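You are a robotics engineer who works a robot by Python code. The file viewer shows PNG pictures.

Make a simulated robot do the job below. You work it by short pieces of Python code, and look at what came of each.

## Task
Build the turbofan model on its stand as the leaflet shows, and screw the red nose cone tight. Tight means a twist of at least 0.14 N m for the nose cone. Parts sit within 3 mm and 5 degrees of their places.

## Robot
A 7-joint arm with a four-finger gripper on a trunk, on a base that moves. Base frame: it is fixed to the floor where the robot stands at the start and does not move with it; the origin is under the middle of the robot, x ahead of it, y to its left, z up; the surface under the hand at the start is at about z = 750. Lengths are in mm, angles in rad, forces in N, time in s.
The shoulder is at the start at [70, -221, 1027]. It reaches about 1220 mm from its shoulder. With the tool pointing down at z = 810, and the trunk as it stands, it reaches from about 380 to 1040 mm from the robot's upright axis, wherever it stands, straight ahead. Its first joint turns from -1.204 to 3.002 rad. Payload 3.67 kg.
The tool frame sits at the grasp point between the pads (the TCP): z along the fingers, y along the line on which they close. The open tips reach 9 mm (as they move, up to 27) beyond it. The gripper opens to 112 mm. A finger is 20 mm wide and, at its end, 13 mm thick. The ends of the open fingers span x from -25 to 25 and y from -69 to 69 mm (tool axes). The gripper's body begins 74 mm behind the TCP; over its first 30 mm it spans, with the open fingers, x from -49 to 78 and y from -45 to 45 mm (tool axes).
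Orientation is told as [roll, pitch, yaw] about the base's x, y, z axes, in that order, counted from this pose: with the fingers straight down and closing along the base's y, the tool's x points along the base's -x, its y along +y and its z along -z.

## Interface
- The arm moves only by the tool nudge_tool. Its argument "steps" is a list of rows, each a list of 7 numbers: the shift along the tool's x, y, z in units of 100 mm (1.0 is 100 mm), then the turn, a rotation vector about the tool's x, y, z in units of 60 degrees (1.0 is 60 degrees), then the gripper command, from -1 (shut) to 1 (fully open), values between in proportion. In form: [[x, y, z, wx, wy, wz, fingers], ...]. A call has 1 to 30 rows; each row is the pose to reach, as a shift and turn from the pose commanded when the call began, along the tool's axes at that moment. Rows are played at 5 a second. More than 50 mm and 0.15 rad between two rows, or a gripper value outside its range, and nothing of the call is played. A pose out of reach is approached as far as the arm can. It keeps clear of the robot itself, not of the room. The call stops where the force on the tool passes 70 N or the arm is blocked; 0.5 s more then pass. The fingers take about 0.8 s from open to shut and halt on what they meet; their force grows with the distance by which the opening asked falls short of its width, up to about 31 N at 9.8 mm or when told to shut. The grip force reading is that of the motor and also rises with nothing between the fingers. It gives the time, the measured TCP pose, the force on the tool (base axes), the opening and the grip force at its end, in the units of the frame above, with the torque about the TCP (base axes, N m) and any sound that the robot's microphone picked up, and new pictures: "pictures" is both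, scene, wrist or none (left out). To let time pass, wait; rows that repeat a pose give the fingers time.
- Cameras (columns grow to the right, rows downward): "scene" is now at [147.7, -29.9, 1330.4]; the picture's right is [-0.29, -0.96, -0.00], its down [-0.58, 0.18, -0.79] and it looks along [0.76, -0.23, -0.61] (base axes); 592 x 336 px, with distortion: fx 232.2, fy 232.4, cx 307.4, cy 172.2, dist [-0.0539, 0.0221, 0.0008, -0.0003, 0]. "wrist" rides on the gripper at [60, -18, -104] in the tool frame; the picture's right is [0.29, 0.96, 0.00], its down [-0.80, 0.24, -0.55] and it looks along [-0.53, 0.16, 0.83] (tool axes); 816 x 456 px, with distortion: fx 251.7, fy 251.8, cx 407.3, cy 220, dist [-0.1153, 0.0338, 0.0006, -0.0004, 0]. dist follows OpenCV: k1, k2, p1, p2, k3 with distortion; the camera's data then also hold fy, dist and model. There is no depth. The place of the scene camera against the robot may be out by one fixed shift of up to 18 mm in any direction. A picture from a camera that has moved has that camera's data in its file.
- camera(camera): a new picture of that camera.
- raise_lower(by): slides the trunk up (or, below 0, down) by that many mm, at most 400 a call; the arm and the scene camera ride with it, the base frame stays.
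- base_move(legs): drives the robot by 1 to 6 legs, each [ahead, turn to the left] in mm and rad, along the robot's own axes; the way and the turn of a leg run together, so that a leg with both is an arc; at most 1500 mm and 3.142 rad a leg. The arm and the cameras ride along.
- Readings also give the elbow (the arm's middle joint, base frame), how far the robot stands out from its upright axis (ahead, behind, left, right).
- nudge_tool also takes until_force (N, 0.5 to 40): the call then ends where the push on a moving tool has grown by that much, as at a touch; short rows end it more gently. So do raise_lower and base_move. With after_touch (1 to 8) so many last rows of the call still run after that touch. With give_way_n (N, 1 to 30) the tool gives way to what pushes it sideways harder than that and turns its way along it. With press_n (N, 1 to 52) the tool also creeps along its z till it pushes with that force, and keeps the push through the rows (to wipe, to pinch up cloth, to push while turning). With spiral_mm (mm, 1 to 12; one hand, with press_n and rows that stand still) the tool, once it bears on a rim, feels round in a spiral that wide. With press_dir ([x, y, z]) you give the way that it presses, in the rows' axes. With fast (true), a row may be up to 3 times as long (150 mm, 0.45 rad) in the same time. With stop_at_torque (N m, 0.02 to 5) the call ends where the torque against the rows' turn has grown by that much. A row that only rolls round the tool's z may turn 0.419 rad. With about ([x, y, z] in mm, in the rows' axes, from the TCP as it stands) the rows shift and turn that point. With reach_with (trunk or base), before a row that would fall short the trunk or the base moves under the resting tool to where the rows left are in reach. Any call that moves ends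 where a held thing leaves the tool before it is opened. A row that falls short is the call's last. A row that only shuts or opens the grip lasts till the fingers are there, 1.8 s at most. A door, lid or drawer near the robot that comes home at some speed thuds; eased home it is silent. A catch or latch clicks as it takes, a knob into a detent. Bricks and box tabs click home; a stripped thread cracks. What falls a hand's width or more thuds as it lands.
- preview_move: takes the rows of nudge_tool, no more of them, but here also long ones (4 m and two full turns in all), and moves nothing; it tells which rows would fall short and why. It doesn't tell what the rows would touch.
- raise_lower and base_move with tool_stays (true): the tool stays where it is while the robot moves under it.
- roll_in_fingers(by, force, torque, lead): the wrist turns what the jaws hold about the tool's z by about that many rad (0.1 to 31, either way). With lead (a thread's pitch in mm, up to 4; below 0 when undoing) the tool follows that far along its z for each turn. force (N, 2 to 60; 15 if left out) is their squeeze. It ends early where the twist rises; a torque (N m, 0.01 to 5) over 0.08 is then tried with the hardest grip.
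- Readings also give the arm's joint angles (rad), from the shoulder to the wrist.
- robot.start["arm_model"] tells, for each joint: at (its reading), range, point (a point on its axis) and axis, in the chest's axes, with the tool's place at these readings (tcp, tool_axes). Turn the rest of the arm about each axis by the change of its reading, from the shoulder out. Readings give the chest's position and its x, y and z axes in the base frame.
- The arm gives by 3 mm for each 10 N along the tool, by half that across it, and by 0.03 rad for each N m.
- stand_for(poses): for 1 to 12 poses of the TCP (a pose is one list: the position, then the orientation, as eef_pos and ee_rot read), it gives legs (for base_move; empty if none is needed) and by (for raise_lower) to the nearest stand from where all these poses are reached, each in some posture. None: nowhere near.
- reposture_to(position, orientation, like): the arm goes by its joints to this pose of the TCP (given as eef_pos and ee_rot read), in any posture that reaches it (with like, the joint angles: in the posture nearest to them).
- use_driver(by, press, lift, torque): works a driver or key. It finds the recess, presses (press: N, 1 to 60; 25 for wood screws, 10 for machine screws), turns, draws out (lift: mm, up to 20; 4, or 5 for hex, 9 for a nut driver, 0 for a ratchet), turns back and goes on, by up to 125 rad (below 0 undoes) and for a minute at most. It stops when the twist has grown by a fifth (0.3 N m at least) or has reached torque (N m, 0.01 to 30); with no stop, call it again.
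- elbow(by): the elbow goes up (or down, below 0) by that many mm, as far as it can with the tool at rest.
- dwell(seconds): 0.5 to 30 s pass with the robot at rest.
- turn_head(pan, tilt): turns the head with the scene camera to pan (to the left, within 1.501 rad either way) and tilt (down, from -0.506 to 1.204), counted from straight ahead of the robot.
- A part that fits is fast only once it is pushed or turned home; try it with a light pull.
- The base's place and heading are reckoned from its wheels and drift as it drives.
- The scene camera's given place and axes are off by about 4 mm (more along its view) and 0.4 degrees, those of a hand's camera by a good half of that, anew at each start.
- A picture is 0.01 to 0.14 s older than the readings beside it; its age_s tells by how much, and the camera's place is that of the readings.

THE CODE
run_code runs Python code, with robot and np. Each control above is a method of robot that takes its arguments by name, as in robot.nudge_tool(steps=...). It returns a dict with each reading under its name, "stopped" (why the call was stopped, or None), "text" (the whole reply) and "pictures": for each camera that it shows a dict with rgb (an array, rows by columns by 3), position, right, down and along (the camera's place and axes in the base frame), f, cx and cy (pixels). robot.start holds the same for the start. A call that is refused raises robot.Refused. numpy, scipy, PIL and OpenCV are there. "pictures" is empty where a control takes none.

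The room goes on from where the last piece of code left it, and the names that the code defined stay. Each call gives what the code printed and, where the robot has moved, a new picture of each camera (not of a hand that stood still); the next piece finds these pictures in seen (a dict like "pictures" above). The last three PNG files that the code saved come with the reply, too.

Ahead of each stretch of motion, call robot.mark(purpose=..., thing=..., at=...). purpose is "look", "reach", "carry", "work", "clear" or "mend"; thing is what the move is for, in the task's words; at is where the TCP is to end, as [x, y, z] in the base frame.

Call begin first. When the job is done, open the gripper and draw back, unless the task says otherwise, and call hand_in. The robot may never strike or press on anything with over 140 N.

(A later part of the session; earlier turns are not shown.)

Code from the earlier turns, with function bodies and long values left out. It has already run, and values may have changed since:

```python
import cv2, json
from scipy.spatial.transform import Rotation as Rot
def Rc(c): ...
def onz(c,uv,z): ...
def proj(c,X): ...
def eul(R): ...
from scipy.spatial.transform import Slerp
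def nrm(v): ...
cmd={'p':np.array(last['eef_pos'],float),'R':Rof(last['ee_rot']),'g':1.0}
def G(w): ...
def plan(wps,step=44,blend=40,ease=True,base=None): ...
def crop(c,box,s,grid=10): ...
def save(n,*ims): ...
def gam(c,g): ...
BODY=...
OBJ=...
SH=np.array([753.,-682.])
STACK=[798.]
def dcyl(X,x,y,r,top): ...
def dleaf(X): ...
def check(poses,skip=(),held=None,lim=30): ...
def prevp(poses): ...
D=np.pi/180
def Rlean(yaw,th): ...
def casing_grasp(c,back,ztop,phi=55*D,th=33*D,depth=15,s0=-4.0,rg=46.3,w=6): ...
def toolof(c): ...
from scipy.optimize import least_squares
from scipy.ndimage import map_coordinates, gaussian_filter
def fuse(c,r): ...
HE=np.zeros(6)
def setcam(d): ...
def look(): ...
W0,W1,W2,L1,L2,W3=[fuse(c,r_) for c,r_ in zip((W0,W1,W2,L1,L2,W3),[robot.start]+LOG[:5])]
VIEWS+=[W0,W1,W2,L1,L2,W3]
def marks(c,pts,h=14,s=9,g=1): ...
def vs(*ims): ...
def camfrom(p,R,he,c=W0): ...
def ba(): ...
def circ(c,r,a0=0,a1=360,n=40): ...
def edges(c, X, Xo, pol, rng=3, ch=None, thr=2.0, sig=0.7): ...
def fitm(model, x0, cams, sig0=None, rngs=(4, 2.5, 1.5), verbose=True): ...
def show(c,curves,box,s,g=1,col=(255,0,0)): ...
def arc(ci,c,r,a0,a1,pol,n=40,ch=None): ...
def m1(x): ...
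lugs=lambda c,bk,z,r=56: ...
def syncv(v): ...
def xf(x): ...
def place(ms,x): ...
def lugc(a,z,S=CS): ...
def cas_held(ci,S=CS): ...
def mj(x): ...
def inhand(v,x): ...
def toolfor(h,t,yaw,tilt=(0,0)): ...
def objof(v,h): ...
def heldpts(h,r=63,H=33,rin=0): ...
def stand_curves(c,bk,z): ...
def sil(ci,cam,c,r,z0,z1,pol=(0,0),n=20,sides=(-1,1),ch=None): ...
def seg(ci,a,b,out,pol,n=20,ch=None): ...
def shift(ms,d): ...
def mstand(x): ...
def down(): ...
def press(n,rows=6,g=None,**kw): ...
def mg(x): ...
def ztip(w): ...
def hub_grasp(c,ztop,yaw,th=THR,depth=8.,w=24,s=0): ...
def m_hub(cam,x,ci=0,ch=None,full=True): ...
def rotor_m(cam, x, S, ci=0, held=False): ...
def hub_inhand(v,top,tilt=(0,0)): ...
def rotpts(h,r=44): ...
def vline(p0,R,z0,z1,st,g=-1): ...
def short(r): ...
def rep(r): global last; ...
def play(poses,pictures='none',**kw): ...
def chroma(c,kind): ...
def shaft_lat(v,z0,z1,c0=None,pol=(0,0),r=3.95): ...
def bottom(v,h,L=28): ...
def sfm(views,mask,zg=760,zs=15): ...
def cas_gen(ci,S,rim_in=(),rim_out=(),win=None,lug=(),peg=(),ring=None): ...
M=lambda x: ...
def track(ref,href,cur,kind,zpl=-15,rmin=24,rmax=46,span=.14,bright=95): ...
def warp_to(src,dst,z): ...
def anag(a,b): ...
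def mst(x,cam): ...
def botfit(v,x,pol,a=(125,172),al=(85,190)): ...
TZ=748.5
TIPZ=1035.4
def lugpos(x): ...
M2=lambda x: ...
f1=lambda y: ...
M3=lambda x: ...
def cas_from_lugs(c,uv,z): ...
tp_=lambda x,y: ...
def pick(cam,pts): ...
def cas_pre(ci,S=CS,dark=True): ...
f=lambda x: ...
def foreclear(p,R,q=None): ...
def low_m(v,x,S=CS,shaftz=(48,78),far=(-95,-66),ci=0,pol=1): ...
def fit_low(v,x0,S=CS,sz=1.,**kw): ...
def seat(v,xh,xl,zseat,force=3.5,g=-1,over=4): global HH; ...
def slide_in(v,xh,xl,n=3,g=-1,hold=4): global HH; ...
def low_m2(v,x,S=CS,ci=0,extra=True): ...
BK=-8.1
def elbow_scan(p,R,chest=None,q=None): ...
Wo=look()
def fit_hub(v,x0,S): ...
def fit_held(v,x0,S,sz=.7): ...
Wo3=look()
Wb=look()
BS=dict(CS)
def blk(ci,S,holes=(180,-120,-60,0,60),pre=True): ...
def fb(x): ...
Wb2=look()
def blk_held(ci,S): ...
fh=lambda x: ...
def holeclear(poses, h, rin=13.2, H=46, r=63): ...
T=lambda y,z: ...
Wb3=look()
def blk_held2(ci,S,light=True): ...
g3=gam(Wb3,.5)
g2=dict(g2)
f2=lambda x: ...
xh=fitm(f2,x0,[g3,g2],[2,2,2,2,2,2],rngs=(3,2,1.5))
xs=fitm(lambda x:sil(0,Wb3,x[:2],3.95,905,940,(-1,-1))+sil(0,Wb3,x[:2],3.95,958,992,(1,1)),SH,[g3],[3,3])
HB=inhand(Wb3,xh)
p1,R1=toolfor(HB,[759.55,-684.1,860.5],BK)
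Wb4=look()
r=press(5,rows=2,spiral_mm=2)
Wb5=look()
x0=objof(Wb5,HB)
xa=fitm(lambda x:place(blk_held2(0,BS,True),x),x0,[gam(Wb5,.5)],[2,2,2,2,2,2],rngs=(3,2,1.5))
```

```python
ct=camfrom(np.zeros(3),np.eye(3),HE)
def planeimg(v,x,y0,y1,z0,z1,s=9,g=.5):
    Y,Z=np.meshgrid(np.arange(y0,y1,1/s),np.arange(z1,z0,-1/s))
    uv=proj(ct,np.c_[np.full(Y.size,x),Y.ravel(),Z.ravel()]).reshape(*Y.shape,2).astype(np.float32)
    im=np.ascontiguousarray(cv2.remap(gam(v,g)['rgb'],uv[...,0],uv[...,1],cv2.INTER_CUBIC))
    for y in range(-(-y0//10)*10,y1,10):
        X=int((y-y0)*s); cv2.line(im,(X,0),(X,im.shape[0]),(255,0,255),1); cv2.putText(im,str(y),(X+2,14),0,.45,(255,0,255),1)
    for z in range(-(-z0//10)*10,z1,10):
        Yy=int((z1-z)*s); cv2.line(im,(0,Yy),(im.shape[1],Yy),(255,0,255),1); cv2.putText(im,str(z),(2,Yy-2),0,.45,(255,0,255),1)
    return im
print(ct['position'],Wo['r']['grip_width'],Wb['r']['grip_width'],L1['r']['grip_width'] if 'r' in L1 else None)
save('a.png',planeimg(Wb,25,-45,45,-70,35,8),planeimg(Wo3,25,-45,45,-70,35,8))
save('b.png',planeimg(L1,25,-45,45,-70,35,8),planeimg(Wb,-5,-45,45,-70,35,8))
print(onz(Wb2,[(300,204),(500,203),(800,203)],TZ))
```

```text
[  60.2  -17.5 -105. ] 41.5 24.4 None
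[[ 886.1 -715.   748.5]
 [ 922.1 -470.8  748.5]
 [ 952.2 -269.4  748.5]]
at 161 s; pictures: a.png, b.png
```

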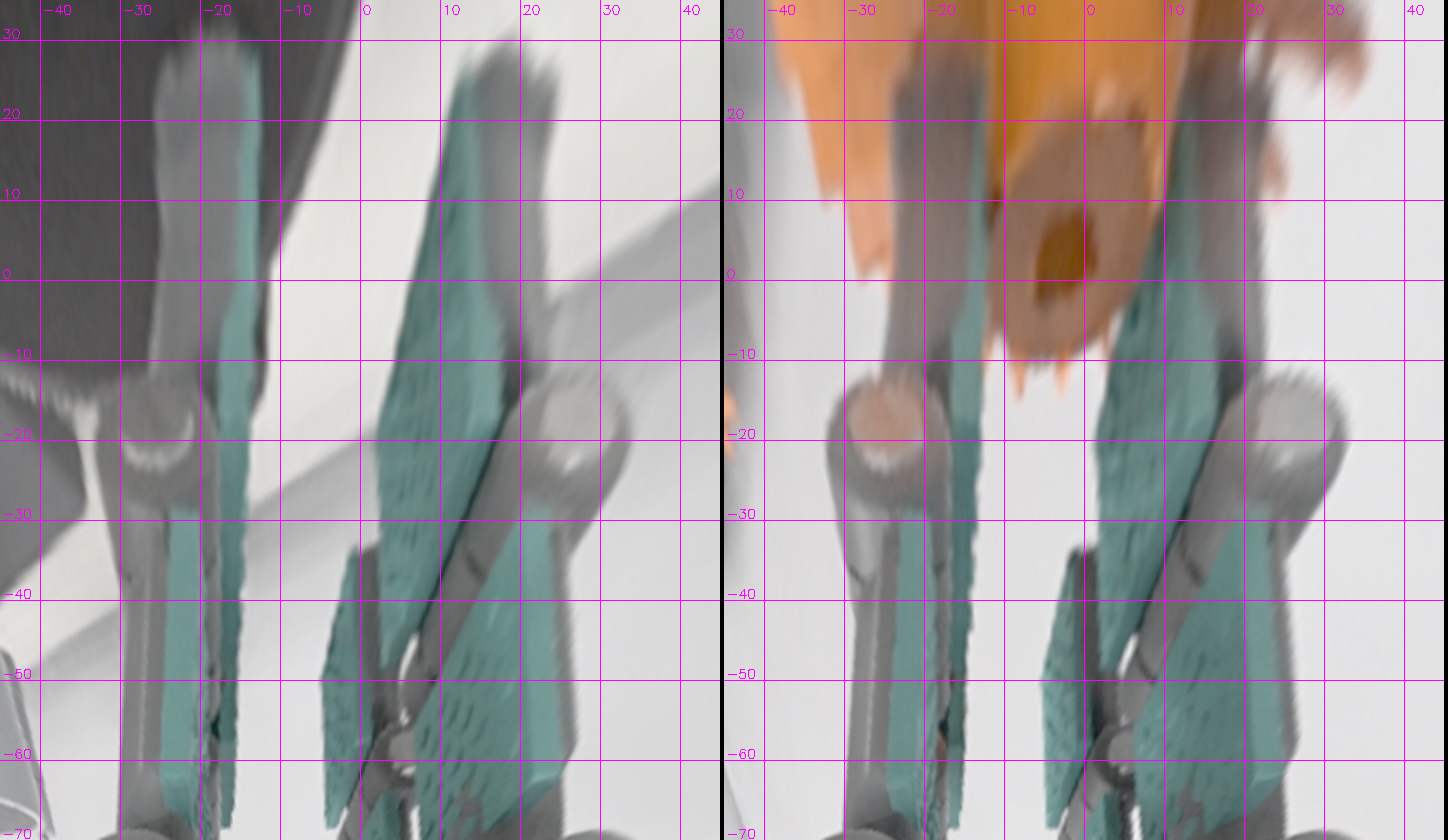

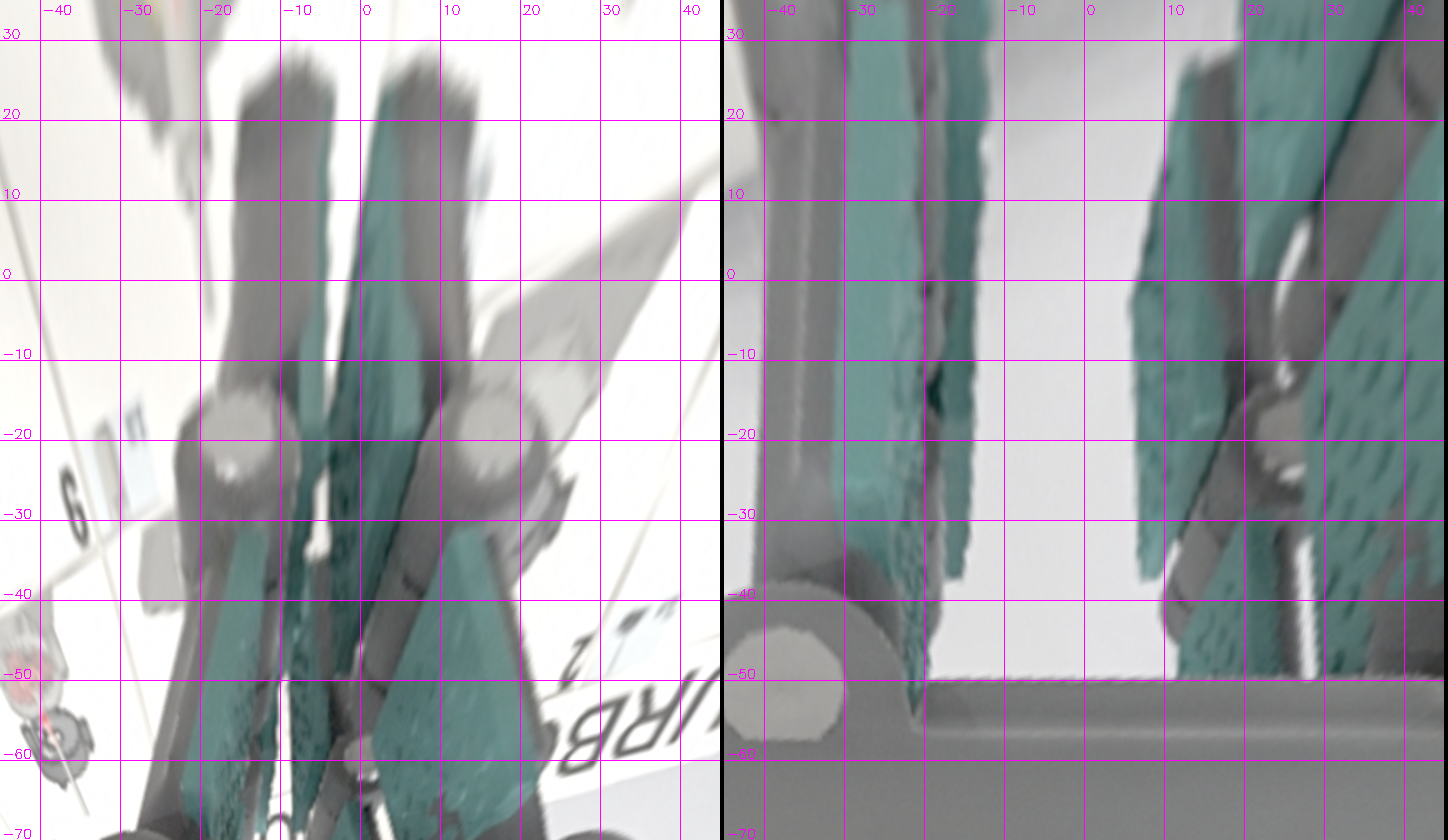

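```python
STACK[0]=904
allv=[('V%d'%i,v) for i,v in enumerate(VIEWS)]
res=[]
for k in ['p1','p2','p3','p4','p5','p6']:
    X=np.array([OBJ[k][0],OBJ[k][1],TZ+15])
    for n,v in allv:
        q=(X-v['position'])@Rc(v)
        if q[2]>0 and np.hypot(q[0],q[1])/q[2]<2.1:
            uv=proj(v,X)
            if 10<uv[0]<806 and 5<uv[1]<300: res.append((round(np.linalg.norm(X-v['position'])),k,n,uv.round().tolist()))
res.sort(); print(res[:24])
ims=[]
for d,k,n,uv in res[:8]:
    v=dict(allv)[n]; ims.append(marks(v,[uv],h=32,s=5))
save('a.png',vs(np.hstack(ims[:4]),np.hstack(ims[4:])))
```

```text
[(250, 'p3', 'V32', [230.0, 171.0]), (261, 'p3', 'V31', [251.0, 133.0]), (267, 'p4', 'V32', [364.0, 224.0]), (278, 'p4', 'V31', [375.0, 191.0]), (280, 'p2', 'V32', [115.0, 132.0]), (290, 'p2', 'V31', [146.0, 93.0]), (353, 'p1', 'V4', [672.0, 60.0]), (367, 'p5', 'V18', [324.0, 209.0]), (378, 'p5', 'V17', [332.0, 179.0]), (399, 'p5', 'V4', [439.0, 216.0]), (429, 'p5', 'V3', [436.0, 155.0]), (433, 'p6', 'V4', [353.0, 235.0]), (441, 'p5', 'V6', [180.0, 203.0]), (450, 'p2', 'V0', [514.0, 141.0]), (454, 'p5', 'V5', [201.0, 164.0]), (456, 'p6', 'V3', [354.0, 177.0]), (459, 'p6', 'V2', [429.0, 68.0]), (487, 'p3', 'V0', [526.0, 180.0]), (500, 'p6', 'V18', [282.0, 214.0]), (503, 'p5', 'V0', [224.0, 127.0]), (508, 'p6', 'V17', [289.0, 191.0]), (563, 'p4', 'V0', [530.0, 235.0]), (586, 'p6', 'V6', [187.0, 223.0]), (595, 'p6', 'V5', [200.0, 192.0])]
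at 161 s; pictures: a.png
```

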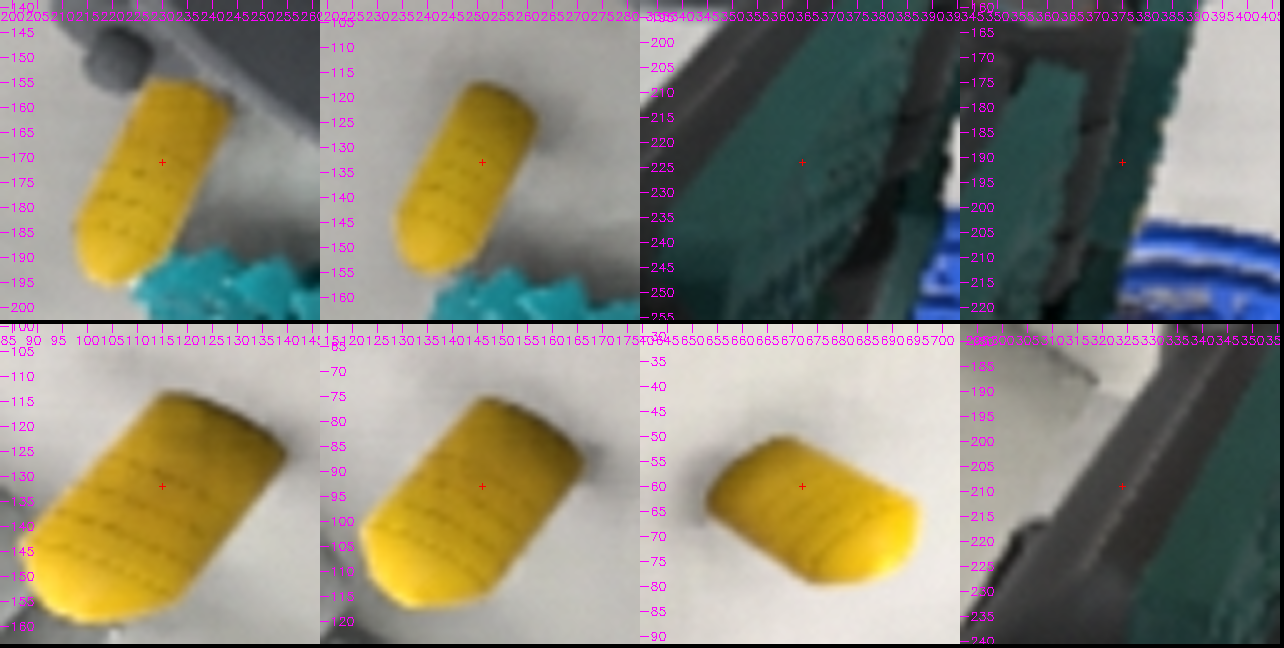

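```python
from scipy.spatial import ConvexHull
def yel(v):
    if '_yel' not in v:
        im=v['rgb'].astype(np.float32); v['_yel']=gaussian_filter((im[...,0]+im[...,1])/2-im[...,2],.5)/ (gaussian_filter((im[...,0]+im[...,1])/2,.5)+15)
    return v['_yel']
def pin_contour(v,X,thr=.42,rad=None):
    Y=yel(v); uv=proj(v,X); s=4; rad=rad or int(251/np.linalg.norm(X-v['position'])*60)+8
    x0=int(max(0,uv[0]-rad));y0=int(max(0,uv[1]-rad));x1=int(min(816,uv[0]+rad));y1=int(min(456,uv[1]+rad))
    P=cv2.resize(Y[y0:y1,x0:x1],None,fx=s,fy=s,interpolation=cv2.INTER_CUBIC)
    cs,_=cv2.findContours((P>thr).astype(np.uint8),cv2.RETR_EXTERNAL,cv2.CHAIN_APPROX_NONE)
    cs=[(k[:,0]+.5)/s-.5+[x0,y0] for k in cs if len(k)>40]
    if not cs: return None
    k=min(cs,key=lambda k:np.linalg.norm(k.mean(0)-uv)); return k[::2]
PS=dict(r=6.6,hc=25.,L=32.,rt=2.)
def pin_pts(S,n=48):
    a=np.linspace(0,2*np.pi,n,endpoint=False); o=[]
    prof=[(S['r'],0),(S['r'],S['hc']*.5),(S['r'],S['hc'])]+[(S['rt']+(S['r']-S['rt'])*np.cos(t)**S.get('e',1),S['hc']+(S['L']-S['hc'])*np.sin(t)) for t in np.linspace(0,np.pi/2,6)[1:]]
    return np.vstack([np.c_[r*np.cos(a),r*np.sin(a),np.full(n,z)] for r,z in prof])
def hulld(uv,pts):
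    E=ConvexHull(uv).equations; return (pts@E[:,:2].T+E[:,2]).max(1)
obs=[]
for k,n in [('p3',31),('p3',32),('p2',31),('p2',32),('p1',4),('p2',0),('p3',0),('p1',0),('p1',3),('p4',0),('p5',0),('p5',2),('p6',2),('p4',1),('p5',1),('p1',1)]:
    v=VIEWS[n]; X=np.array([OBJ[k][0],OBJ[k][1],TZ+15]); uv=proj(v,X)
    if not(10<uv[0]<806 and 5<uv[1]<330): continue
    c=pin_contour(v,X)
    if c is not None and np.linalg.norm(c.mean(0)-uv)<12: obs.append((k,n,c))
print([(k,n,len(c)) for k,n,c in obs])
def res(x):
    S=dict(r=x[0],hc=x[1],L=x[2],rt=x[3]); P=pin_pts(S); o=[]
    for i,(k,n,c) in enumerate(obs):
        o.append((hulld(proj(VIEWS[n],P+[x[5+2*i],x[6+2*i],TZ]),c)-x[4])/.4)
    return np.concatenate(o+[[(x[3]-2)/1]])
x0=np.r_[6.6,25,32,2,0,np.concatenate([OBJ[k][:2] for k,n,c in obs])]
s=least_squares(res,x0,loss='cauchy'); x=s.x; print(x[:5].round(2),np.median(abs(s.fun))*.4)
ims=[]
for i,(k,n,c) in enumerate(obs):
    print(k,n,x[5+2*i:7+2*i].round(1))
    if i<5:
        uv=proj(VIEWS[n],pin_pts(dict(r=x[0],hc=x[1],L=x[2],rt=x[3]))+[x[5+2*i],x[6+2*i],TZ]); m=uv.mean(0).astype(int); box=(m[0]-34,m[1]-34,m[0]+34,m[1]+34)
        im=crop(VIEWS[n],box,4); hh=uv[ConvexHull(uv).vertices]
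        cv2.polylines(im,[((hh-box[:2]+.5)*4).astype(np.int32)],True,(255,0,0),1); ims.append(im)
save('a.png',*ims)
```

```text
[('p3', 31, 177), ('p3', 32, 194), ('p2', 31, 218), ('p2', 32, 252), ('p1', 4, 189), ('p2', 0, 64), ('p3', 0, 60), ('p5', 0, 82), ('p6', 2, 51), ('p4', 1, 34), ('p5', 1, 27), ('p1', 1, 42)]
[ 7.  26.1 36.3 -1.5 -0.7] 0.19090954998200182
p3 31 [576.6  94.4]
p3 32 [577.4  94.2]
p2 31 [521.2  39.2]
p2 32 [521.8  38.4]
p1 4 [ 399.6 -211.8]
p2 0 [521.   44.2]
p3 0 [576.2  99. ]
p5 0 [ 627.5 -402.8]
p6 2 [ 668.6 -545.4]
p4 1 [678.4 174.1]
p5 1 [ 627.  -402.4]
p1 1 [ 399.5 -213.5]
at 161 s; pictures: a.png
```

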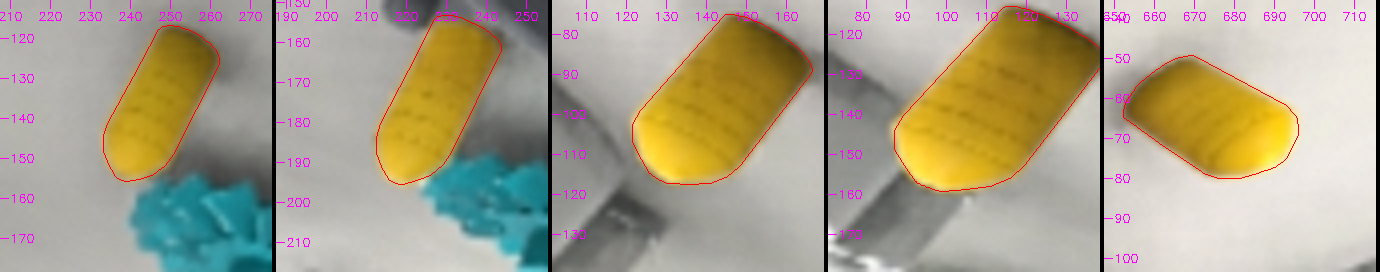

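```python
PS=dict(r=6.75,hc=27.,L=35.5,rt=0.)
for k,xy in dict(p1=(399.5,-212.5),p2=(521,43),p3=(576.3,98),p4=(678.4,174),p5=(627.3,-402.6),p6=(668.6,-545.4)).items(): OBJ[k]=(*xy,7,36)
def fing2(w):
    o=[]
    for z in np.r_[np.arange(-18,22,3.),22,24,25.5,26.5]:
        t=12.5 if z<=22 else {24:11.5,25.5:9.5,26.5:7}[z]
        for x in np.linspace(5,25,6):
            for y in np.linspace(0,t,5): o.append((x,w/2+y,z))
    for a in np.linspace(0,2*np.pi,12,endpoint=False):
        for x in np.linspace(5,26,5): o.append((x,w/2+13+7.5*np.cos(a),-20+7.5*np.sin(a)))
    for u in np.linspace(0,1,12):
        for x in np.linspace(5,26,5):
            for dy in(-7,0,6): o.append((x,(w/2+13)*(1-u)+25*u+dy,-24-50*u))
    o=np.array(o); return np.vstack([o*[sx,sy,1] for sx in(-1,1) for sy in(-1,1)])
bx=np.array([(x,y,z) for x in np.linspace(-49,78,22) for y in np.linspace(-45,45,19) for z in(-74,-84,-94,-104) if z==-74 or abs(y)==45 or x in(-49,78)])
ZB=853.;ZF=867.
def hole(phi): a=(BK+phi)*D; return np.r_[SH+31.05*np.array([np.cos(a),np.sin(a)])]
def dwall(X,ztop=899.):
    d=X[:,:2]-SH; r=np.hypot(*d.T); ph=(np.arctan2(d[:,1],d[:,0])/D-BK+180)%360-180
    dt=np.maximum(abs(ph)-126,0)*D*r; dr=np.maximum(np.maximum(45.8-r,r-50),0); dz=np.maximum(X[:,2]-ztop,0)
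    o=np.sqrt(dt**2+dr**2+dz**2); ins=(o==0); o[ins]=-np.minimum(r[ins]-45.8,ztop-X[ins,2])
    for l in(0,110,-110):
        c=SH+55.7*np.array([np.cos((BK+l)*D),np.sin((BK+l)*D)]); o=np.minimum(o,np.minimum(dcyl(X,*c,8,ztop),dcyl(X,*c,3,ztop+5)))
    return o
def pin_tool(c,zb,laz,th,hcn=20.,s=0.):
    yaw=(laz-180)*D; R=Rlean(yaw,th*D); e=np.array([np.cos(laz*D),np.sin(laz*D),0])
    return np.r_[c[:2],zb+hcn]+e*s-R@np.array([25,0,26.]),R
def pclear(p,R,w=13.5,pins=()):
    F=fing2(w)@R.T+p; B=np.vstack([bx,BODY])@R.T+p; X=np.vstack([F,B])
    o=dict(wall=dwall(X).min(),shF=dcyl(F,*SH,4,TIPZ).min(),shB=dcyl(B,*SH,4,TIPZ).min(),floor=dcyl(X,*SH,50,ZF).min(),leaf=dleaf(X).min(),room=((np.array([890.5,-685])-X[:,:2])@nrm([.989,-.146])).min())
    for ph in pins: o['pin%d'%ph]=dcyl(X,*hole(ph),6.75,857+31).min()
    return {k:round(float(v),1) for k,v in o.items()}
for phi,laz,ths in [(0,180,(56,60,64)),(60,240,(58,64)),(-60,120,(58,64)),(120,120,(26,28,31)),(-120,240,(26,28,31)),(180,180,(30,42)),(180,110,(50,60))]:
    for th in ths:
        for dep in(3,10):
            p,R=pin_tool(hole(phi),ZF-dep,BK+laz,th)
            print(phi,laz,th,dep,pclear(p,R,pins=[(phi+60+180)%360-180,(phi-60+180)%360-180]))
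```

```text
0 180 56 3 {'wall': 1.6, 'shF': 2.8, 'shB': 6.5, 'floor': 16.7, 'leaf': 44.3, 'room': 70.5, 'pin60': 3.9, 'pin-60': 3.9}
0 180 56 10 {'wall': 0.9, 'shF': 2.8, 'shB': 6.5, 'floor': 9.7, 'leaf': 42.3, 'room': 70.5, 'pin60': 1.0, 'pin-60': 1.0}
0 180 60 3 {'wall': 2.9, 'shF': 2.8, 'shB': 14.6, 'floor': 16.8, 'leaf': 30.8, 'room': 73.5, 'pin60': 3.3, 'pin-60': 3.3}
0 180 60 10 {'wall': 2.1, 'shF': 2.8, 'shB': 14.6, 'floor': 9.8, 'leaf': 30.5, 'room': 73.5, 'pin60': 0.9, 'pin-60': 0.9}
0 180 64 3 {'wall': 4.3, 'shF': 2.8, 'shB': 22.4, 'floor': 16.8, 'leaf': 21.5, 'room': 76.5, 'pin60': 2.6, 'pin-60': 2.6}
0 180 64 10 {'wall': 3.2, 'shF': 2.8, 'shB': 22.4, 'floor': 9.8, 'leaf': 22.2, 'room': 76.5, 'pin60': 0.9, 'pin-60': 0.9}
60 240 58 3 {'wall': 2.3, 'shF': 2.8, 'shB': 10.5, 'floor': 16.7, 'leaf': 134.7, 'room': 86.5, 'pin120': 3.6, 'pin0': 3.6}
60 240 58 10 {'wall': 1.5, 'shF': 2.8, 'shB': 10.5, 'floor': 9.7, 'leaf': 134.5, 'room': 86.5, 'pin120': 1.0, 'pin0': 1.0}
60 240 64 3 {'wall': 4.3, 'shF': 2.8, 'shB': 22.4, 'floor': 16.8, 'leaf': 133.5, 'room': 88.8, 'pin120': 2.6, 'pin0': 2.6}
60 240 64 10 {'wall': 3.2, 'shF': 2.8, 'shB': 22.4, 'floor': 9.8, 'leaf': 133.9, 'room': 88.8, 'pin120': 0.9, 'pin0': 0.9}
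-60 120 58 3 {'wall': 2.3, 'shF': 2.8, 'shB': 10.5, 'floor': 16.7, 'leaf': 121.1, 'room': 86.1, 'pin0': 3.6, 'pin-120': 3.6}
-60 120 58 10 {'wall': 1.5, 'shF': 2.8, 'shB': 10.5, 'floor': 9.7, 'leaf': 120.8, 'room': 86.1, 'pin0': 1.0, 'pin-120': 1.0}
-60 120 64 3 {'wall': 4.3, 'shF': 2.8, 'shB': 22.4, 'floor': 16.8, 'leaf': 113.3, 'room': 88.4, 'pin0': 2.6, 'pin-120': 2.6}
-60 120 64 10 {'wall': 3.2, 'shF': 2.8, 'shB': 22.4, 'floor': 9.8, 'leaf': 113.8, 'room': 88.4, 'pin0': 0.9, 'pin-120': 0.9}
120 120 26 3 {'wall': 2.8, 'shF': 2.8, 'shB': 4.4, 'floor': 16.6, 'leaf': 139.4, 'room': 95.4, 'pin-180': 4.7, 'pin60': 4.7}
120 120 26 10 {'wall': 0.4, 'shF': 2.8, 'shB': 4.4, 'floor': 9.6, 'leaf': 140.6, 'room': 95.4, 'pin-180': 1.4, 'pin60': 1.4}
120 120 28 3 {'wall': 2.3, 'shF': 2.8, 'shB': 8.7, 'floor': 16.6, 'leaf': 138.2, 'room': 97.6, 'pin-180': 5.0, 'pin60': 5.0}
120 120 28 10 {'wall': -0.3, 'shF': 2.8, 'shB': 8.7, 'floor': 9.6, 'leaf': 139.7, 'room': 97.6, 'pin-180': 1.6, 'pin60': 1.6}
120 120 31 3 {'wall': 1.6, 'shF': 2.8, 'shB': 15.1, 'floor': 16.6, 'leaf': 137.0, 'room': 100.8, 'pin-180': 5.5, 'pin60': 5.5}
120 120 31 10 {'wall': -1.2, 'shF': 2.8, 'shB': 15.1, 'floor': 9.6, 'leaf': 138.8, 'room': 100.8, 'pin-180': 1.9, 'pin60': 1.9}
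-120 240 26 3 {'wall': 2.8, 'shF': 2.8, 'shB': 4.4, 'floor': 16.6, 'leaf': 153.3, 'room': 95.1, 'pin-60': 4.7, 'pin-180': 4.7}
-120 240 26 10 {'wall': 0.4, 'shF': 2.8, 'shB': 4.4, 'floor': 9.6, 'leaf': 155.5, 'room': 95.1, 'pin-60': 1.4, 'pin-180': 1.4}
-120 240 28 3 {'wall': 2.3, 'shF': 2.8, 'shB': 8.7, 'floor': 16.6, 'leaf': 153.5, 'room': 97.2, 'pin-60': 5.0, 'pin-180': 5.0}
-120 240 28 10 {'wall': -0.3, 'shF': 2.8, 'shB': 8.7, 'floor': 9.6, 'leaf': 153.4, 'room': 97.2, 'pin-60': 1.6, 'pin-180': 1.6}
-120 240 31 3 {'wall': 1.6, 'shF': 2.8, 'shB': 15.1, 'floor': 16.6, 'leaf': 150.4, 'room': 100.4, 'pin-60': 5.5, 'pin-180': 5.5}
-120 240 31 10 {'wall': -1.2, 'shF': 2.8, 'shB': 15.1, 'floor': 9.6, 'leaf': 150.4, 'room': 100.4, 'pin-60': 1.9, 'pin-180': 1.9}
180 180 30 3 {'wall': 16.5, 'shF': 2.8, 'shB': 13.0, 'floor': 16.6, 'leaf': 87.5, 'room': 117.4, 'pin-120': 5.4, 'pin120': 5.4}
180 180 30 10 {'wall': 16.5, 'shF': 2.8, 'shB': 13.0, 'floor': 9.6, 'leaf': 90.0, 'room': 117.4, 'pin-120': 1.8, 'pin120': 1.8}
180 180 42 3 {'wall': 16.5, 'shF': 2.8, 'shB': 39.0, 'floor': 16.6, 'leaf': 45.1, 'room': 123.5, 'pin-120': 7.4, 'pin120': 7.4}
180 180 42 10 {'wall': 16.5, 'shF': 2.8, 'shB': 39.0, 'floor': 9.6, 'leaf': 40.9, 'room': 123.5, 'pin-120': 3.4, 'pin120': 3.4}
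180 110 50 3 {'wall': 9.8, 'shF': 5.9, 'shB': 35.7, 'floor': 16.7, 'leaf': 117.8, 'room': 128.9, 'pin-120': 15.3, 'pin120': 6.1}
180 110 50 10 {'wall': 3.7, 'shF': 5.9, 'shB': 35.7, 'floor': 9.7, 'leaf': 116.3, 'room': 128.9, 'pin-120': 11.4, 'pin120': 1.5}
180 110 60 3 {'wall': 3.0, 'shF': 5.9, 'shB': 56.2, 'floor': 16.8, 'leaf': 103.8, 'room': 135.5, 'pin-120': 18.2, 'pin120': 3.8}
180 110 60 10 {'wall': -1.7, 'shF': 5.9, 'shB': 56.2, 'floor': 9.8, 'leaf': 103.7, 'room': 135.5, 'pin-120': 14.7, 'pin120': -1.0}
at 161 s; pictures: none, as the robot has not moved
```

```python
syncv(Wb5); p0,R0_=cmd['p'].copy(),cmd['R'].copy()
THP=28.; HCN=21.
for laz in (100,115,130,145):
    pg,Rg=pin_tool(OBJ['p6'],TZ,laz,THP,HCN); print(laz,end=' '); check([(pg,Rg,G(26))],skip=('p6',),lim=70); foreclear(pg,Rg)
for phi in(180,120,-120):
    p,R=pin_tool(hole(phi),ZF-4,BK+phi,THP,HCN); print(phi,pclear(p,R)); foreclear(p,R)
for phi,th in((0,60),(60,62),(-60,62)):
    p,R=pin_tool(hole(phi),ZF-4,BK+phi+180,th,HCN); print(phi,pclear(p,R)); foreclear(p,R)
```

```text
100 clear: {'leaf': (68, 0.0), 'table': (20, 0.0), 'stack': (52, 0.0), 'p5': (67, 0.0), 'sleeve': (51, 0.0)} wrist-shoulder 672 672 rows 1
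forearm-leaflet predicted 37 elbow [ 394.6 -609.1 1375. ]
115 clear: {'leaf': (46, 0.0), 'table': (20, 0.0), 'stack': (57, 0.0), 'sleeve': (61, 0.0)} wrist-shoulder 655 655 rows 1
forearm-leaflet predicted 20 elbow [ 378.  -621.7 1377.5]
130 clear: {'leaf': (28, 0.0), 'table': (20, 0.0), 'stack': (57, 0.0), 'sleeve': (55, 0.0)} wrist-shoulder 642 642 rows 1
forearm-leaflet predicted 3 elbow [ 358.  -636.3 1377.4]
145 clear: {'leaf': (14, 0.0), 'table': (20, 0.0), 'stack': (52, 0.0), 'sleeve': (52, 0.0)} wrist-shoulder 636 636 rows 1
forearm-leaflet predicted -9 elbow [ 337.  -650.5 1376.1]
180 {'wall': 16.5, 'shF': 2.8, 'shB': 8.7, 'floor': 16.6, 'leaf': 89.7, 'room': 116.6}
forearm-leaflet predicted 101 elbow [ 259.6 -677.2 1415.3]
120 {'wall': 2.3, 'shF': 2.8, 'shB': 8.7, 'floor': 16.6, 'leaf': 138.2, 'room': 97.6}
forearm-leaflet predicted 145 elbow [ 349.5 -623.9 1425.6]
-120 {'wall': 2.3, 'shF': 2.8, 'shB': 8.7, 'floor': 16.6, 'leaf': 153.5, 'room': 97.2}
forearm-leaflet predicted 111 elbow [ 243.5 -710.7 1299.6]
0 {'wall': 2.9, 'shF': 2.8, 'shB': 14.6, 'floor': 16.8, 'leaf': 30.8, 'room': 73.5}
forearm-leaflet predicted -8 elbow [ 160.8 -735.1 1234.4]
60 {'wall': 3.6, 'shF': 2.8, 'shB': 18.5, 'floor': 16.8, 'leaf': 133.6, 'room': 88.0}
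forearm-leaflet predicted 67 elbow [ 289.6 -690.2 1311.7]
-60 {'wall': 3.6, 'shF': 2.8, 'shB': 18.5, 'floor': 16.8, 'leaf': 115.5, 'room': 87.6}
forearm-leaflet predicted 82 elbow [ 396.1 -601.7 1392.2]
at 161 s; pictures: none, as the robot has not moved
```

```python
LA=88.
pg,Rg=pin_tool(OBJ['p6'],TZ,LA,THP,HCN); ppre=pg+[0,0,34]
sl=Slerp([0,1],Rot.from_matrix([R0_,Rg]))
wps=[(p0+[0,2,34],R0_,G(18),16),(p0+[-10,62,44],sl(.15).as_matrix(),G(20),30),(np.array([712,-545,930.]),sl(.7).as_matrix(),G(24),40),(ppre+[3,0,30],Rg,G(26),20),(ppre,Rg,G(26),0)]
poses=plan(wps,step=40,base=dict(p=p0,R=R0_,g=G(18)))
check(poses[1:],lim=45); prevp(poses); foreclear(pg,Rg)
for q in poses[:5]: print(q[0].round(),pclear(q[0],q[1],w=(q[2]+1)*56))
print(pclear(p0,R0_,18))
```

```text
clear: {'shaft': (32, 0.0), 'stack': (17, 0.0), 'p6': (19, 8.0)} wrist-shoulder 665 709 rows 9
every row is in reach
forearm-leaflet predicted 51 elbow [ 405.  -601.5 1371.1]
[ 792. -652.  941.] {'wall': 8.6, 'shF': 11.9, 'shB': -1.3, 'floor': 37.5, 'leaf': 136.0, 'room': 62.1}
[ 787. -620.  959.] {'wall': 25.2, 'shF': 33.8, 'shB': 32.4, 'floor': 55.9, 'leaf': 129.5, 'room': 71.8}
[ 775. -588.  959.] {'wall': 38.8, 'shF': 55.1, 'shB': 69.9, 'floor': 70.4, 'leaf': 121.6, 'room': 89.5}
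[ 756. -574.  951.] {'wall': 38.7, 'shF': 66.5, 'shB': 93.0, 'floor': 73.5, 'leaf': 113.3, 'room': 110.6}
[ 737. -562.  942.] {'wall': 40.5, 'shF': 83.7, 'shB': 115.0, 'floor': 74.9, 'leaf': 106.8, 'room': 131.1}
{'wall': 3.3, 'shF': 10.7, 'shB': -1.6, 'floor': 15.8, 'leaf': 141.4, 'room': 61.8}
at 161 s; pictures: scene, wrist
```

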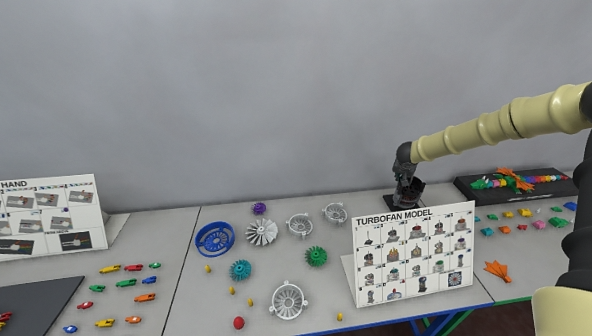

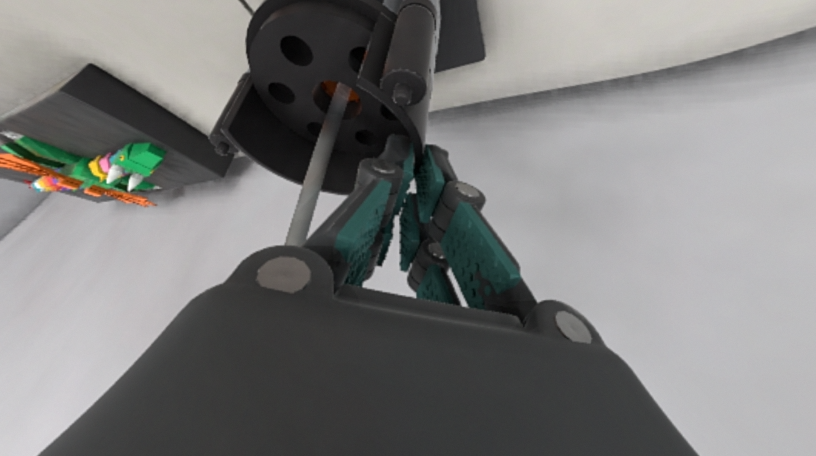

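```python
robot.mark(purpose='clear',thing='black casing',at=[float(v) for v in poses[1][0]])
r=play([(p0,R0_,G(18))])
robot.mark(purpose='reach',thing='yellow pin',at=[float(v) for v in pg])
poses=[(p0+[0,0,14],R0_,G(18)),(p0+[0,4,32],R0_,G(18))]+poses[1:]
r=play(poses)
Wp=look()
X=np.array([*OBJ['p6'][:2],TZ+18]); uv=proj(Wp,X).astype(int)
save('a.png',show(Wp,[pin_pts(PS)+[*OBJ['p6'][:2],TZ]],(uv[0]-50,max(0,uv[1]-50),uv[0]+50,uv[1]+50),7),crop(Wp,(uv[0]-50,max(0,uv[1]-50),uv[0]+50,uv[1]+50),7))
```

```text
t 162.8 pos [792.3, -653.5, 920.3] F [-0.4, 0.2, -0.4] mF [0.15, 0.33, 0.06] T [0.0, -0.02, 0.01] w 18.0 gf 0.0 q7 1.754 elbz 1421.0 
t 165.5 pos [667.6, -558.1, 837.2] F [0.5, -0.1, 0.1] mF None T [-0.03, 0.01, -0.02] w 25.1 gf 0.1 q7 2.51 elbz 1404.4
at 166 s; pictures: scene, wrist, a.png
```

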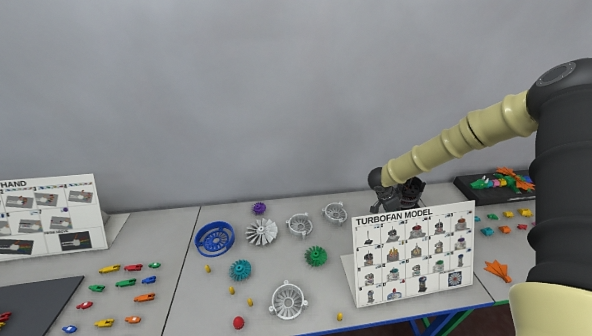

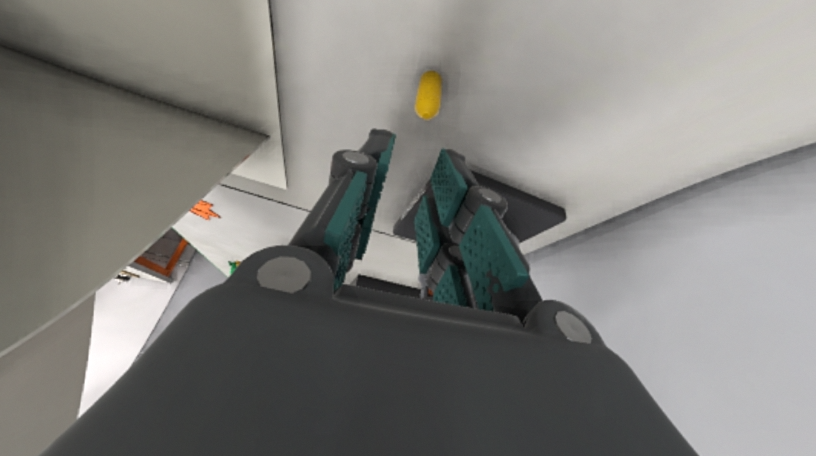

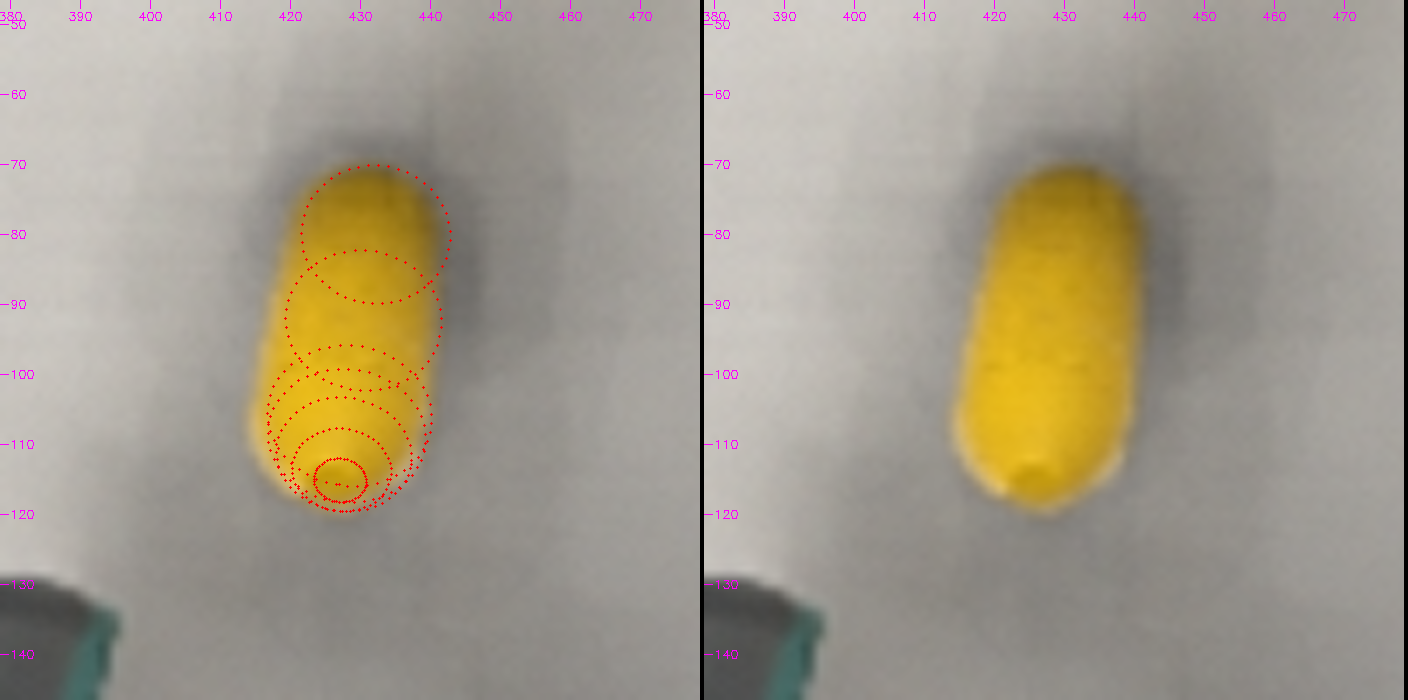

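```python
def pin_prof(S):
    return [(S['r'],0),(S['r'],S['hc'])]+[(S['r']-(S['r']-S['rt'])*u**S['e'],S['hc']+(S['L']-S['hc'])*u) for u in np.linspace(0,1,7)[1:]]
def pin_pts(S,n=60):
    a=np.linspace(0,2*np.pi,n,endpoint=False)
    return np.vstack([np.c_[r*np.cos(a),r*np.sin(a),np.full(n,z)] for r,z in pin_prof(S)])
def pin_edges(v,P,rng=2.5,n=90,ch=(.5,.5,-1)):
    # edge points of the pin's outline near the hull of the projected model points P
    uv=proj(v,P); h=uv[ConvexHull(uv).vertices]; h=np.vstack([h,h[:1]]); s=np.r_[0,np.cumsum(np.linalg.norm(np.diff(h,axis=0),axis=1))]
    t=np.linspace(0,s[-1],n,endpoint=False); q=np.c_[np.interp(t,s,h[:,0]),np.interp(t,s,h[:,1])]
    tg=np.roll(q,-1,0)-np.roll(q,1,0); nn=np.c_[tg[:,1],-tg[:,0]]; nn/=np.linalg.norm(nn,axis=1,keepdims=True); nn*=np.sign(((q-q.mean(0))*nn).sum(1))[:,None]
    g=gaussian_filter(v['rgb'].astype(float)@np.array(ch),.6); ss=np.arange(-rng-.5,rng+.51,.125); Q=q[:,None]+nn[:,None]*ss[None,:,None]
    I=map_coordinates(g,[Q[...,1],Q[...,0]],order=3,mode='nearest'); dI=I[:,:-8]-I[:,8:]; s2=ss[4:-4]; k=dI.argmax(1)
    ok=(dI.max(1)>8)&(k>0)&(k<len(s2)-1)
    return (q+nn*s2[k][:,None])[ok]
def fit_pin(v,f,x0,sig,mask=None,verbose=True):
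    x=np.array(x0,float)
    for rg in(5,2.5,1.5):
        E=pin_edges(v,f(x),rg)
        if mask is not None: E=E[mask(E)]
        s=least_squares(lambda y:np.r_[hulld(proj(v,f(y)),E)/.3,(y-x0)/np.array(sig)],x,loss='cauchy',f_scale=1.5); x=s.x
    if verbose: print('pin',x.round(2).tolist(),'sd',np.sqrt(np.diag(np.linalg.pinv(s.jac.T@s.jac))).round(2).tolist(),'res',round(np.median(abs(s.fun))*.3,2),len(E))
    return x,E
def showpin(v,P,E=None,h=50,s=7,g=1):
    uv=proj(v,P); m=uv.mean(0).astype(int); box=(m[0]-h,max(0,m[1]-h),m[0]+h,m[1]+h); im=crop(gam(v,g),box,s)
    cv2.polylines(im,[((uv[ConvexHull(uv).vertices]-box[:2]+.5)*s).astype(np.int32)],True,(255,0,0),1)
    if E is not None:
        for e in E: cv2.circle(im,tuple(((e-box[:2]+.5)*s).astype(int).tolist()),1,(0,0,255),-1)
    return im
PS=dict(r=6.9,hc=27.,L=35.,rt=2.,e=1.7)
f=lambda x:pin_pts(dict(PS,r=x[2],L=x[3],hc=x[4]))+[x[0],x[1],TZ]
xp,E=fit_pin(Wp,f,[*OBJ['p6'][:2],6.9,35,27],[3,3,.5,2,2])
ims=[showpin(Wp,f(xp),E,40,6)]
for k,n,c in obs[:5]:
    v=VIEWS[n]; ff=lambda x:pin_pts(dict(PS,r=x[2],L=x[3],hc=x[4],e=x[6]))+[x[0],x[1],TZ+x[5]]
    x,E=fit_pin(v,ff,[*OBJ[k][:2],6.9,35,27,0,1.7],[1.5,1.5,.5,2,2,3,.5]); ims.append(showpin(v,ff(x),E,40,6))
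save('a.png',vs(np.hstack(ims[:3]),np.hstack(ims[3:])))
```

```text
pin [667.8, -546.21, 6.85, 34.33, 26.18] sd [0.03, 0.08, 0.04, 0.25, 0.33] res 0.12 90
pin [575.31, 96.78, 6.65, 33.94, 25.58, 2.19, 2.02] sd [0.99, 1.84, 0.07, 0.35, 1.04, 1.24, 0.37] res 0.13 90
pin [575.81, 97.36, 6.72, 34.46, 26.18, 2.18, 1.78] sd [0.77, 1.44, 0.06, 0.29, 0.85, 0.69, 0.28] res 0.12 90
pin [520.42, 42.56, 6.69, 34.46, 26.68, 2.18, 1.53] sd [0.32, 1.51, 0.05, 0.24, 0.54, 0.81, 0.18] res 0.12 90
pin [520.83, 42.8, 6.74, 34.81, 26.8, 2.07, 1.52] sd [0.31, 1.45, 0.04, 0.22, 0.43, 0.56, 0.14] res 0.12 90
pin [399.47, -212.11, 6.68, 34.25, 25.93, 1.12, 1.61] sd [0.5, 1.36, 0.05, 0.24, 0.72, 1.17, 0.23] res 0.12 90
at 166 s; pictures: a.png
```

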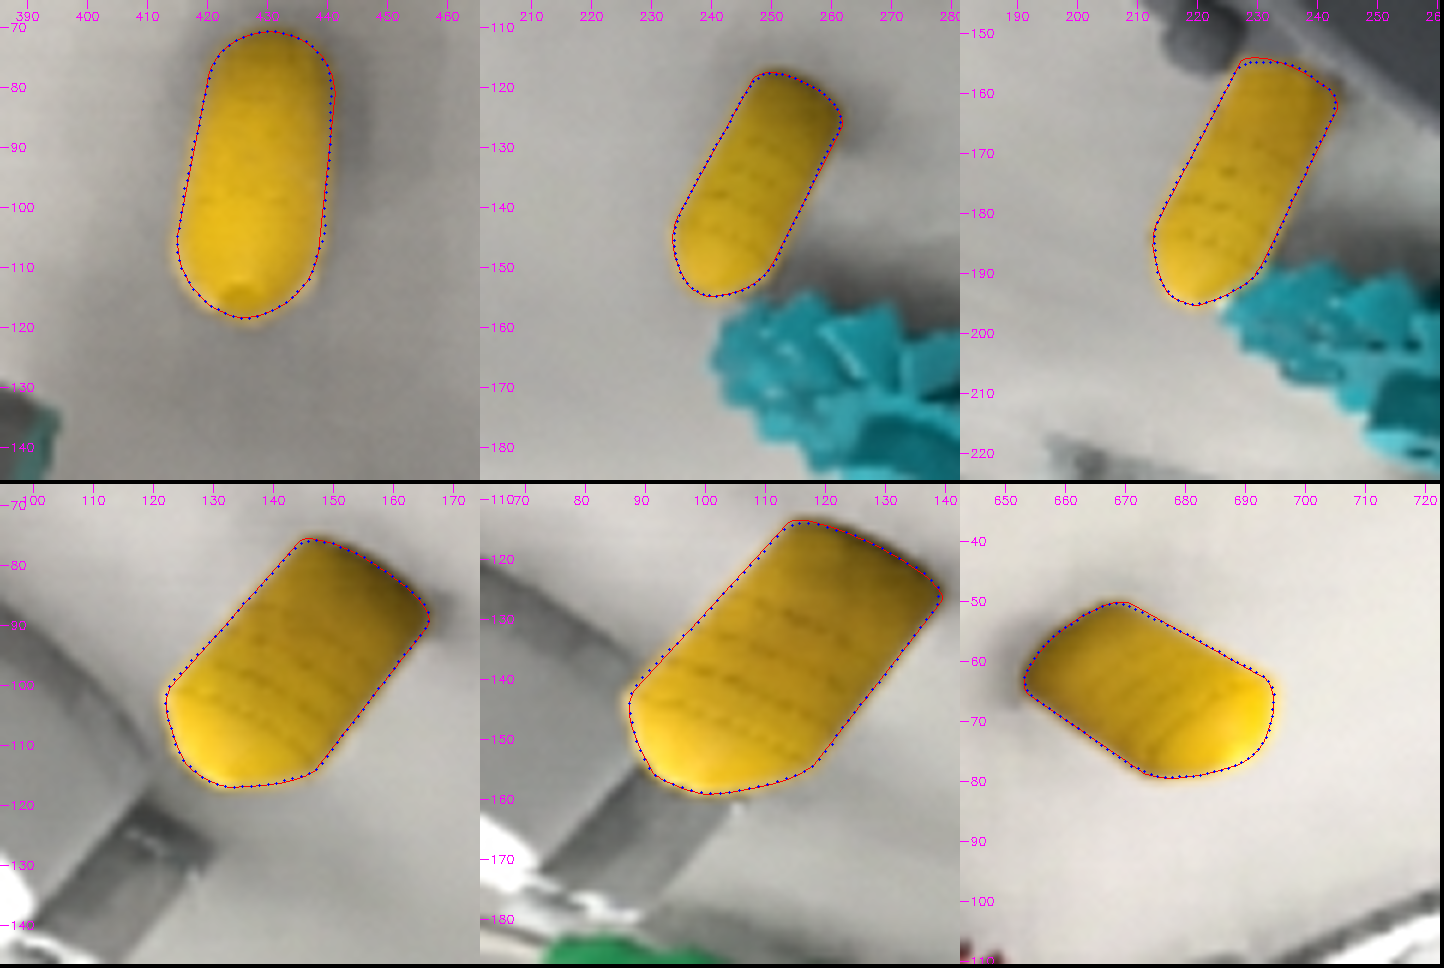

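```python
PS=dict(r=6.85,hc=26.5,L=34.5,rt=2.,e=1.6); HCN=20.
syncv(Wp); pg,Rg=pin_tool(xp[:2],TZ,LA,THP,HCN); print(pg-cmd['p'])
robot.mark(purpose='reach',thing='yellow pin',at=[float(v) for v in pg])
r=play([(pg+[0,0,20],Rg,G(24)),(pg+[0,0,6],Rg,G(22)),(pg,Rg,G(22)),(pg,Rg,-1)])
Wp2=look(); OBJ.pop('p6')
def pinX(x,S=None): R,t=xf([x[0],x[1],x[2],0,x[3],x[4]]); return pin_pts(S or PS)@R.T+t
save('a.png',showpin(Wp2,pinX([*xp[:2],TZ,0,0]),None,50,8))
```

```text
[  0.8   1.9 -34. ]
t 167.0 pos [670.6, -555.5, 802.8] F [-0.6, 0.0, 0.6] mF None T [0.02, -0.01, -0.01] w 13.6 gf 31.2 q7 2.553 elbz 1380.9
at 167 s; pictures: scene, wrist, a.png
```

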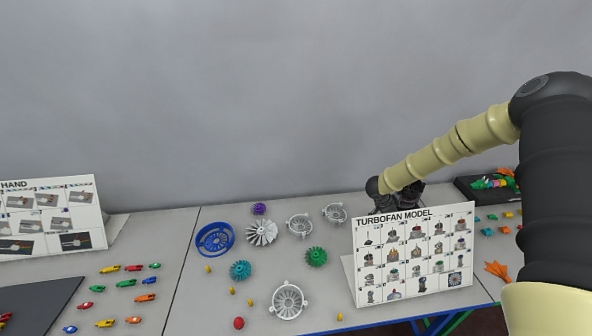

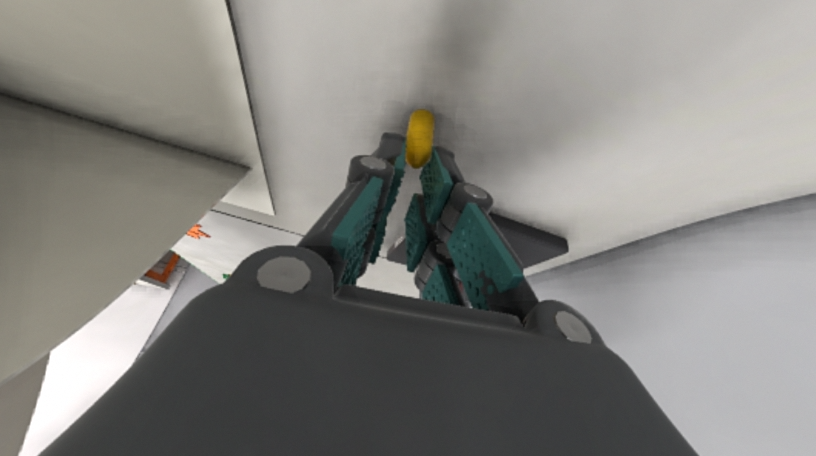

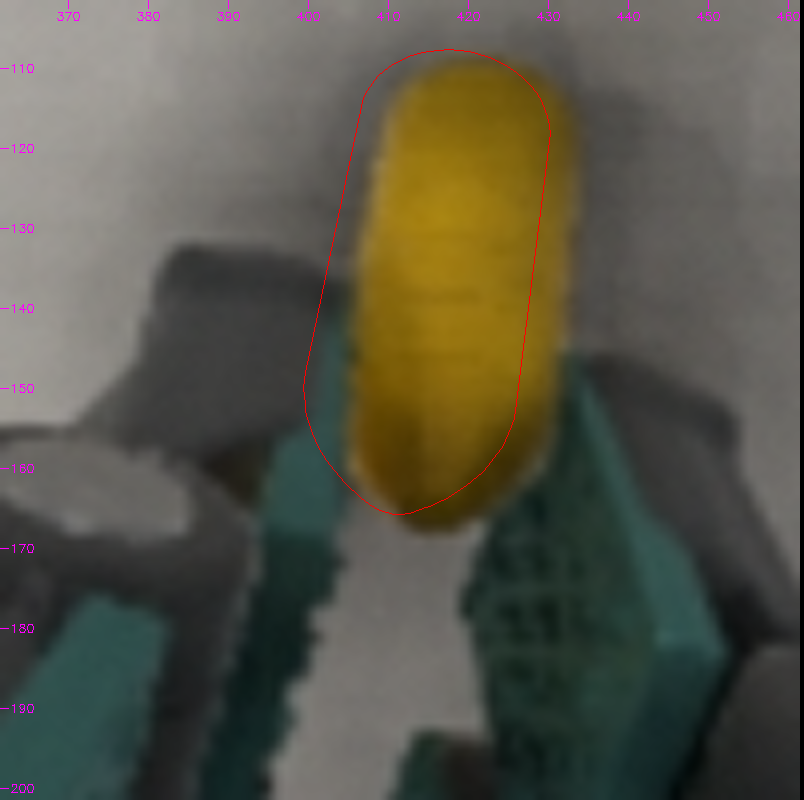

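```python
def fit_pin_held(v,x0,sig=(2,2,.7,2,2),S=None):
    x,E=fit_pin(v,lambda x:pinX(x,S),x0,sig); return x,E
xq,E=fit_pin_held(Wp2,[xp[0]+2,xp[1],TZ,0,0])
def pin_inhand(v,x): return inhand(v,[x[0],x[1],x[2],eul(v['tR'])[2]/D,x[3],x[4]])
HP=pin_inhand(Wp2,xq); print(HP[1].round(2),HP[0][:,2].round(3),'axis at z=24:',(HP[1]+HP[0][:,2]*24).round(2))
x2,E2=fit_pin(Wp2,lambda x:pinX(x,dict(PS,r=x[5])),[*xq,6.85],(2,2,.7,2,2,.3))
save('a.png',showpin(Wp2,pinX(xq),E,45,9))
print(Wp2['tp'],pg)
```

```text
pin [669.97, -546.86, 748.09, 0.53, 0.91] sd [0.06, 0.29, 0.43, 0.47, 0.2] res 0.13 90
[32.6 -0.2 44.7] [-0.5  0.  -0.9] axis at z=24: [21.2  0.3 23.6]
pin [669.95, -546.73, 748.19, 0.54, 0.95, 6.82] sd [0.08, 0.49, 0.65, 0.54, 0.19, 0.05] res 0.12 90
[ 669.8 -554.7  802.9] [ 667.5 -556.1  803.2]
at 167 s; pictures: a.png
```

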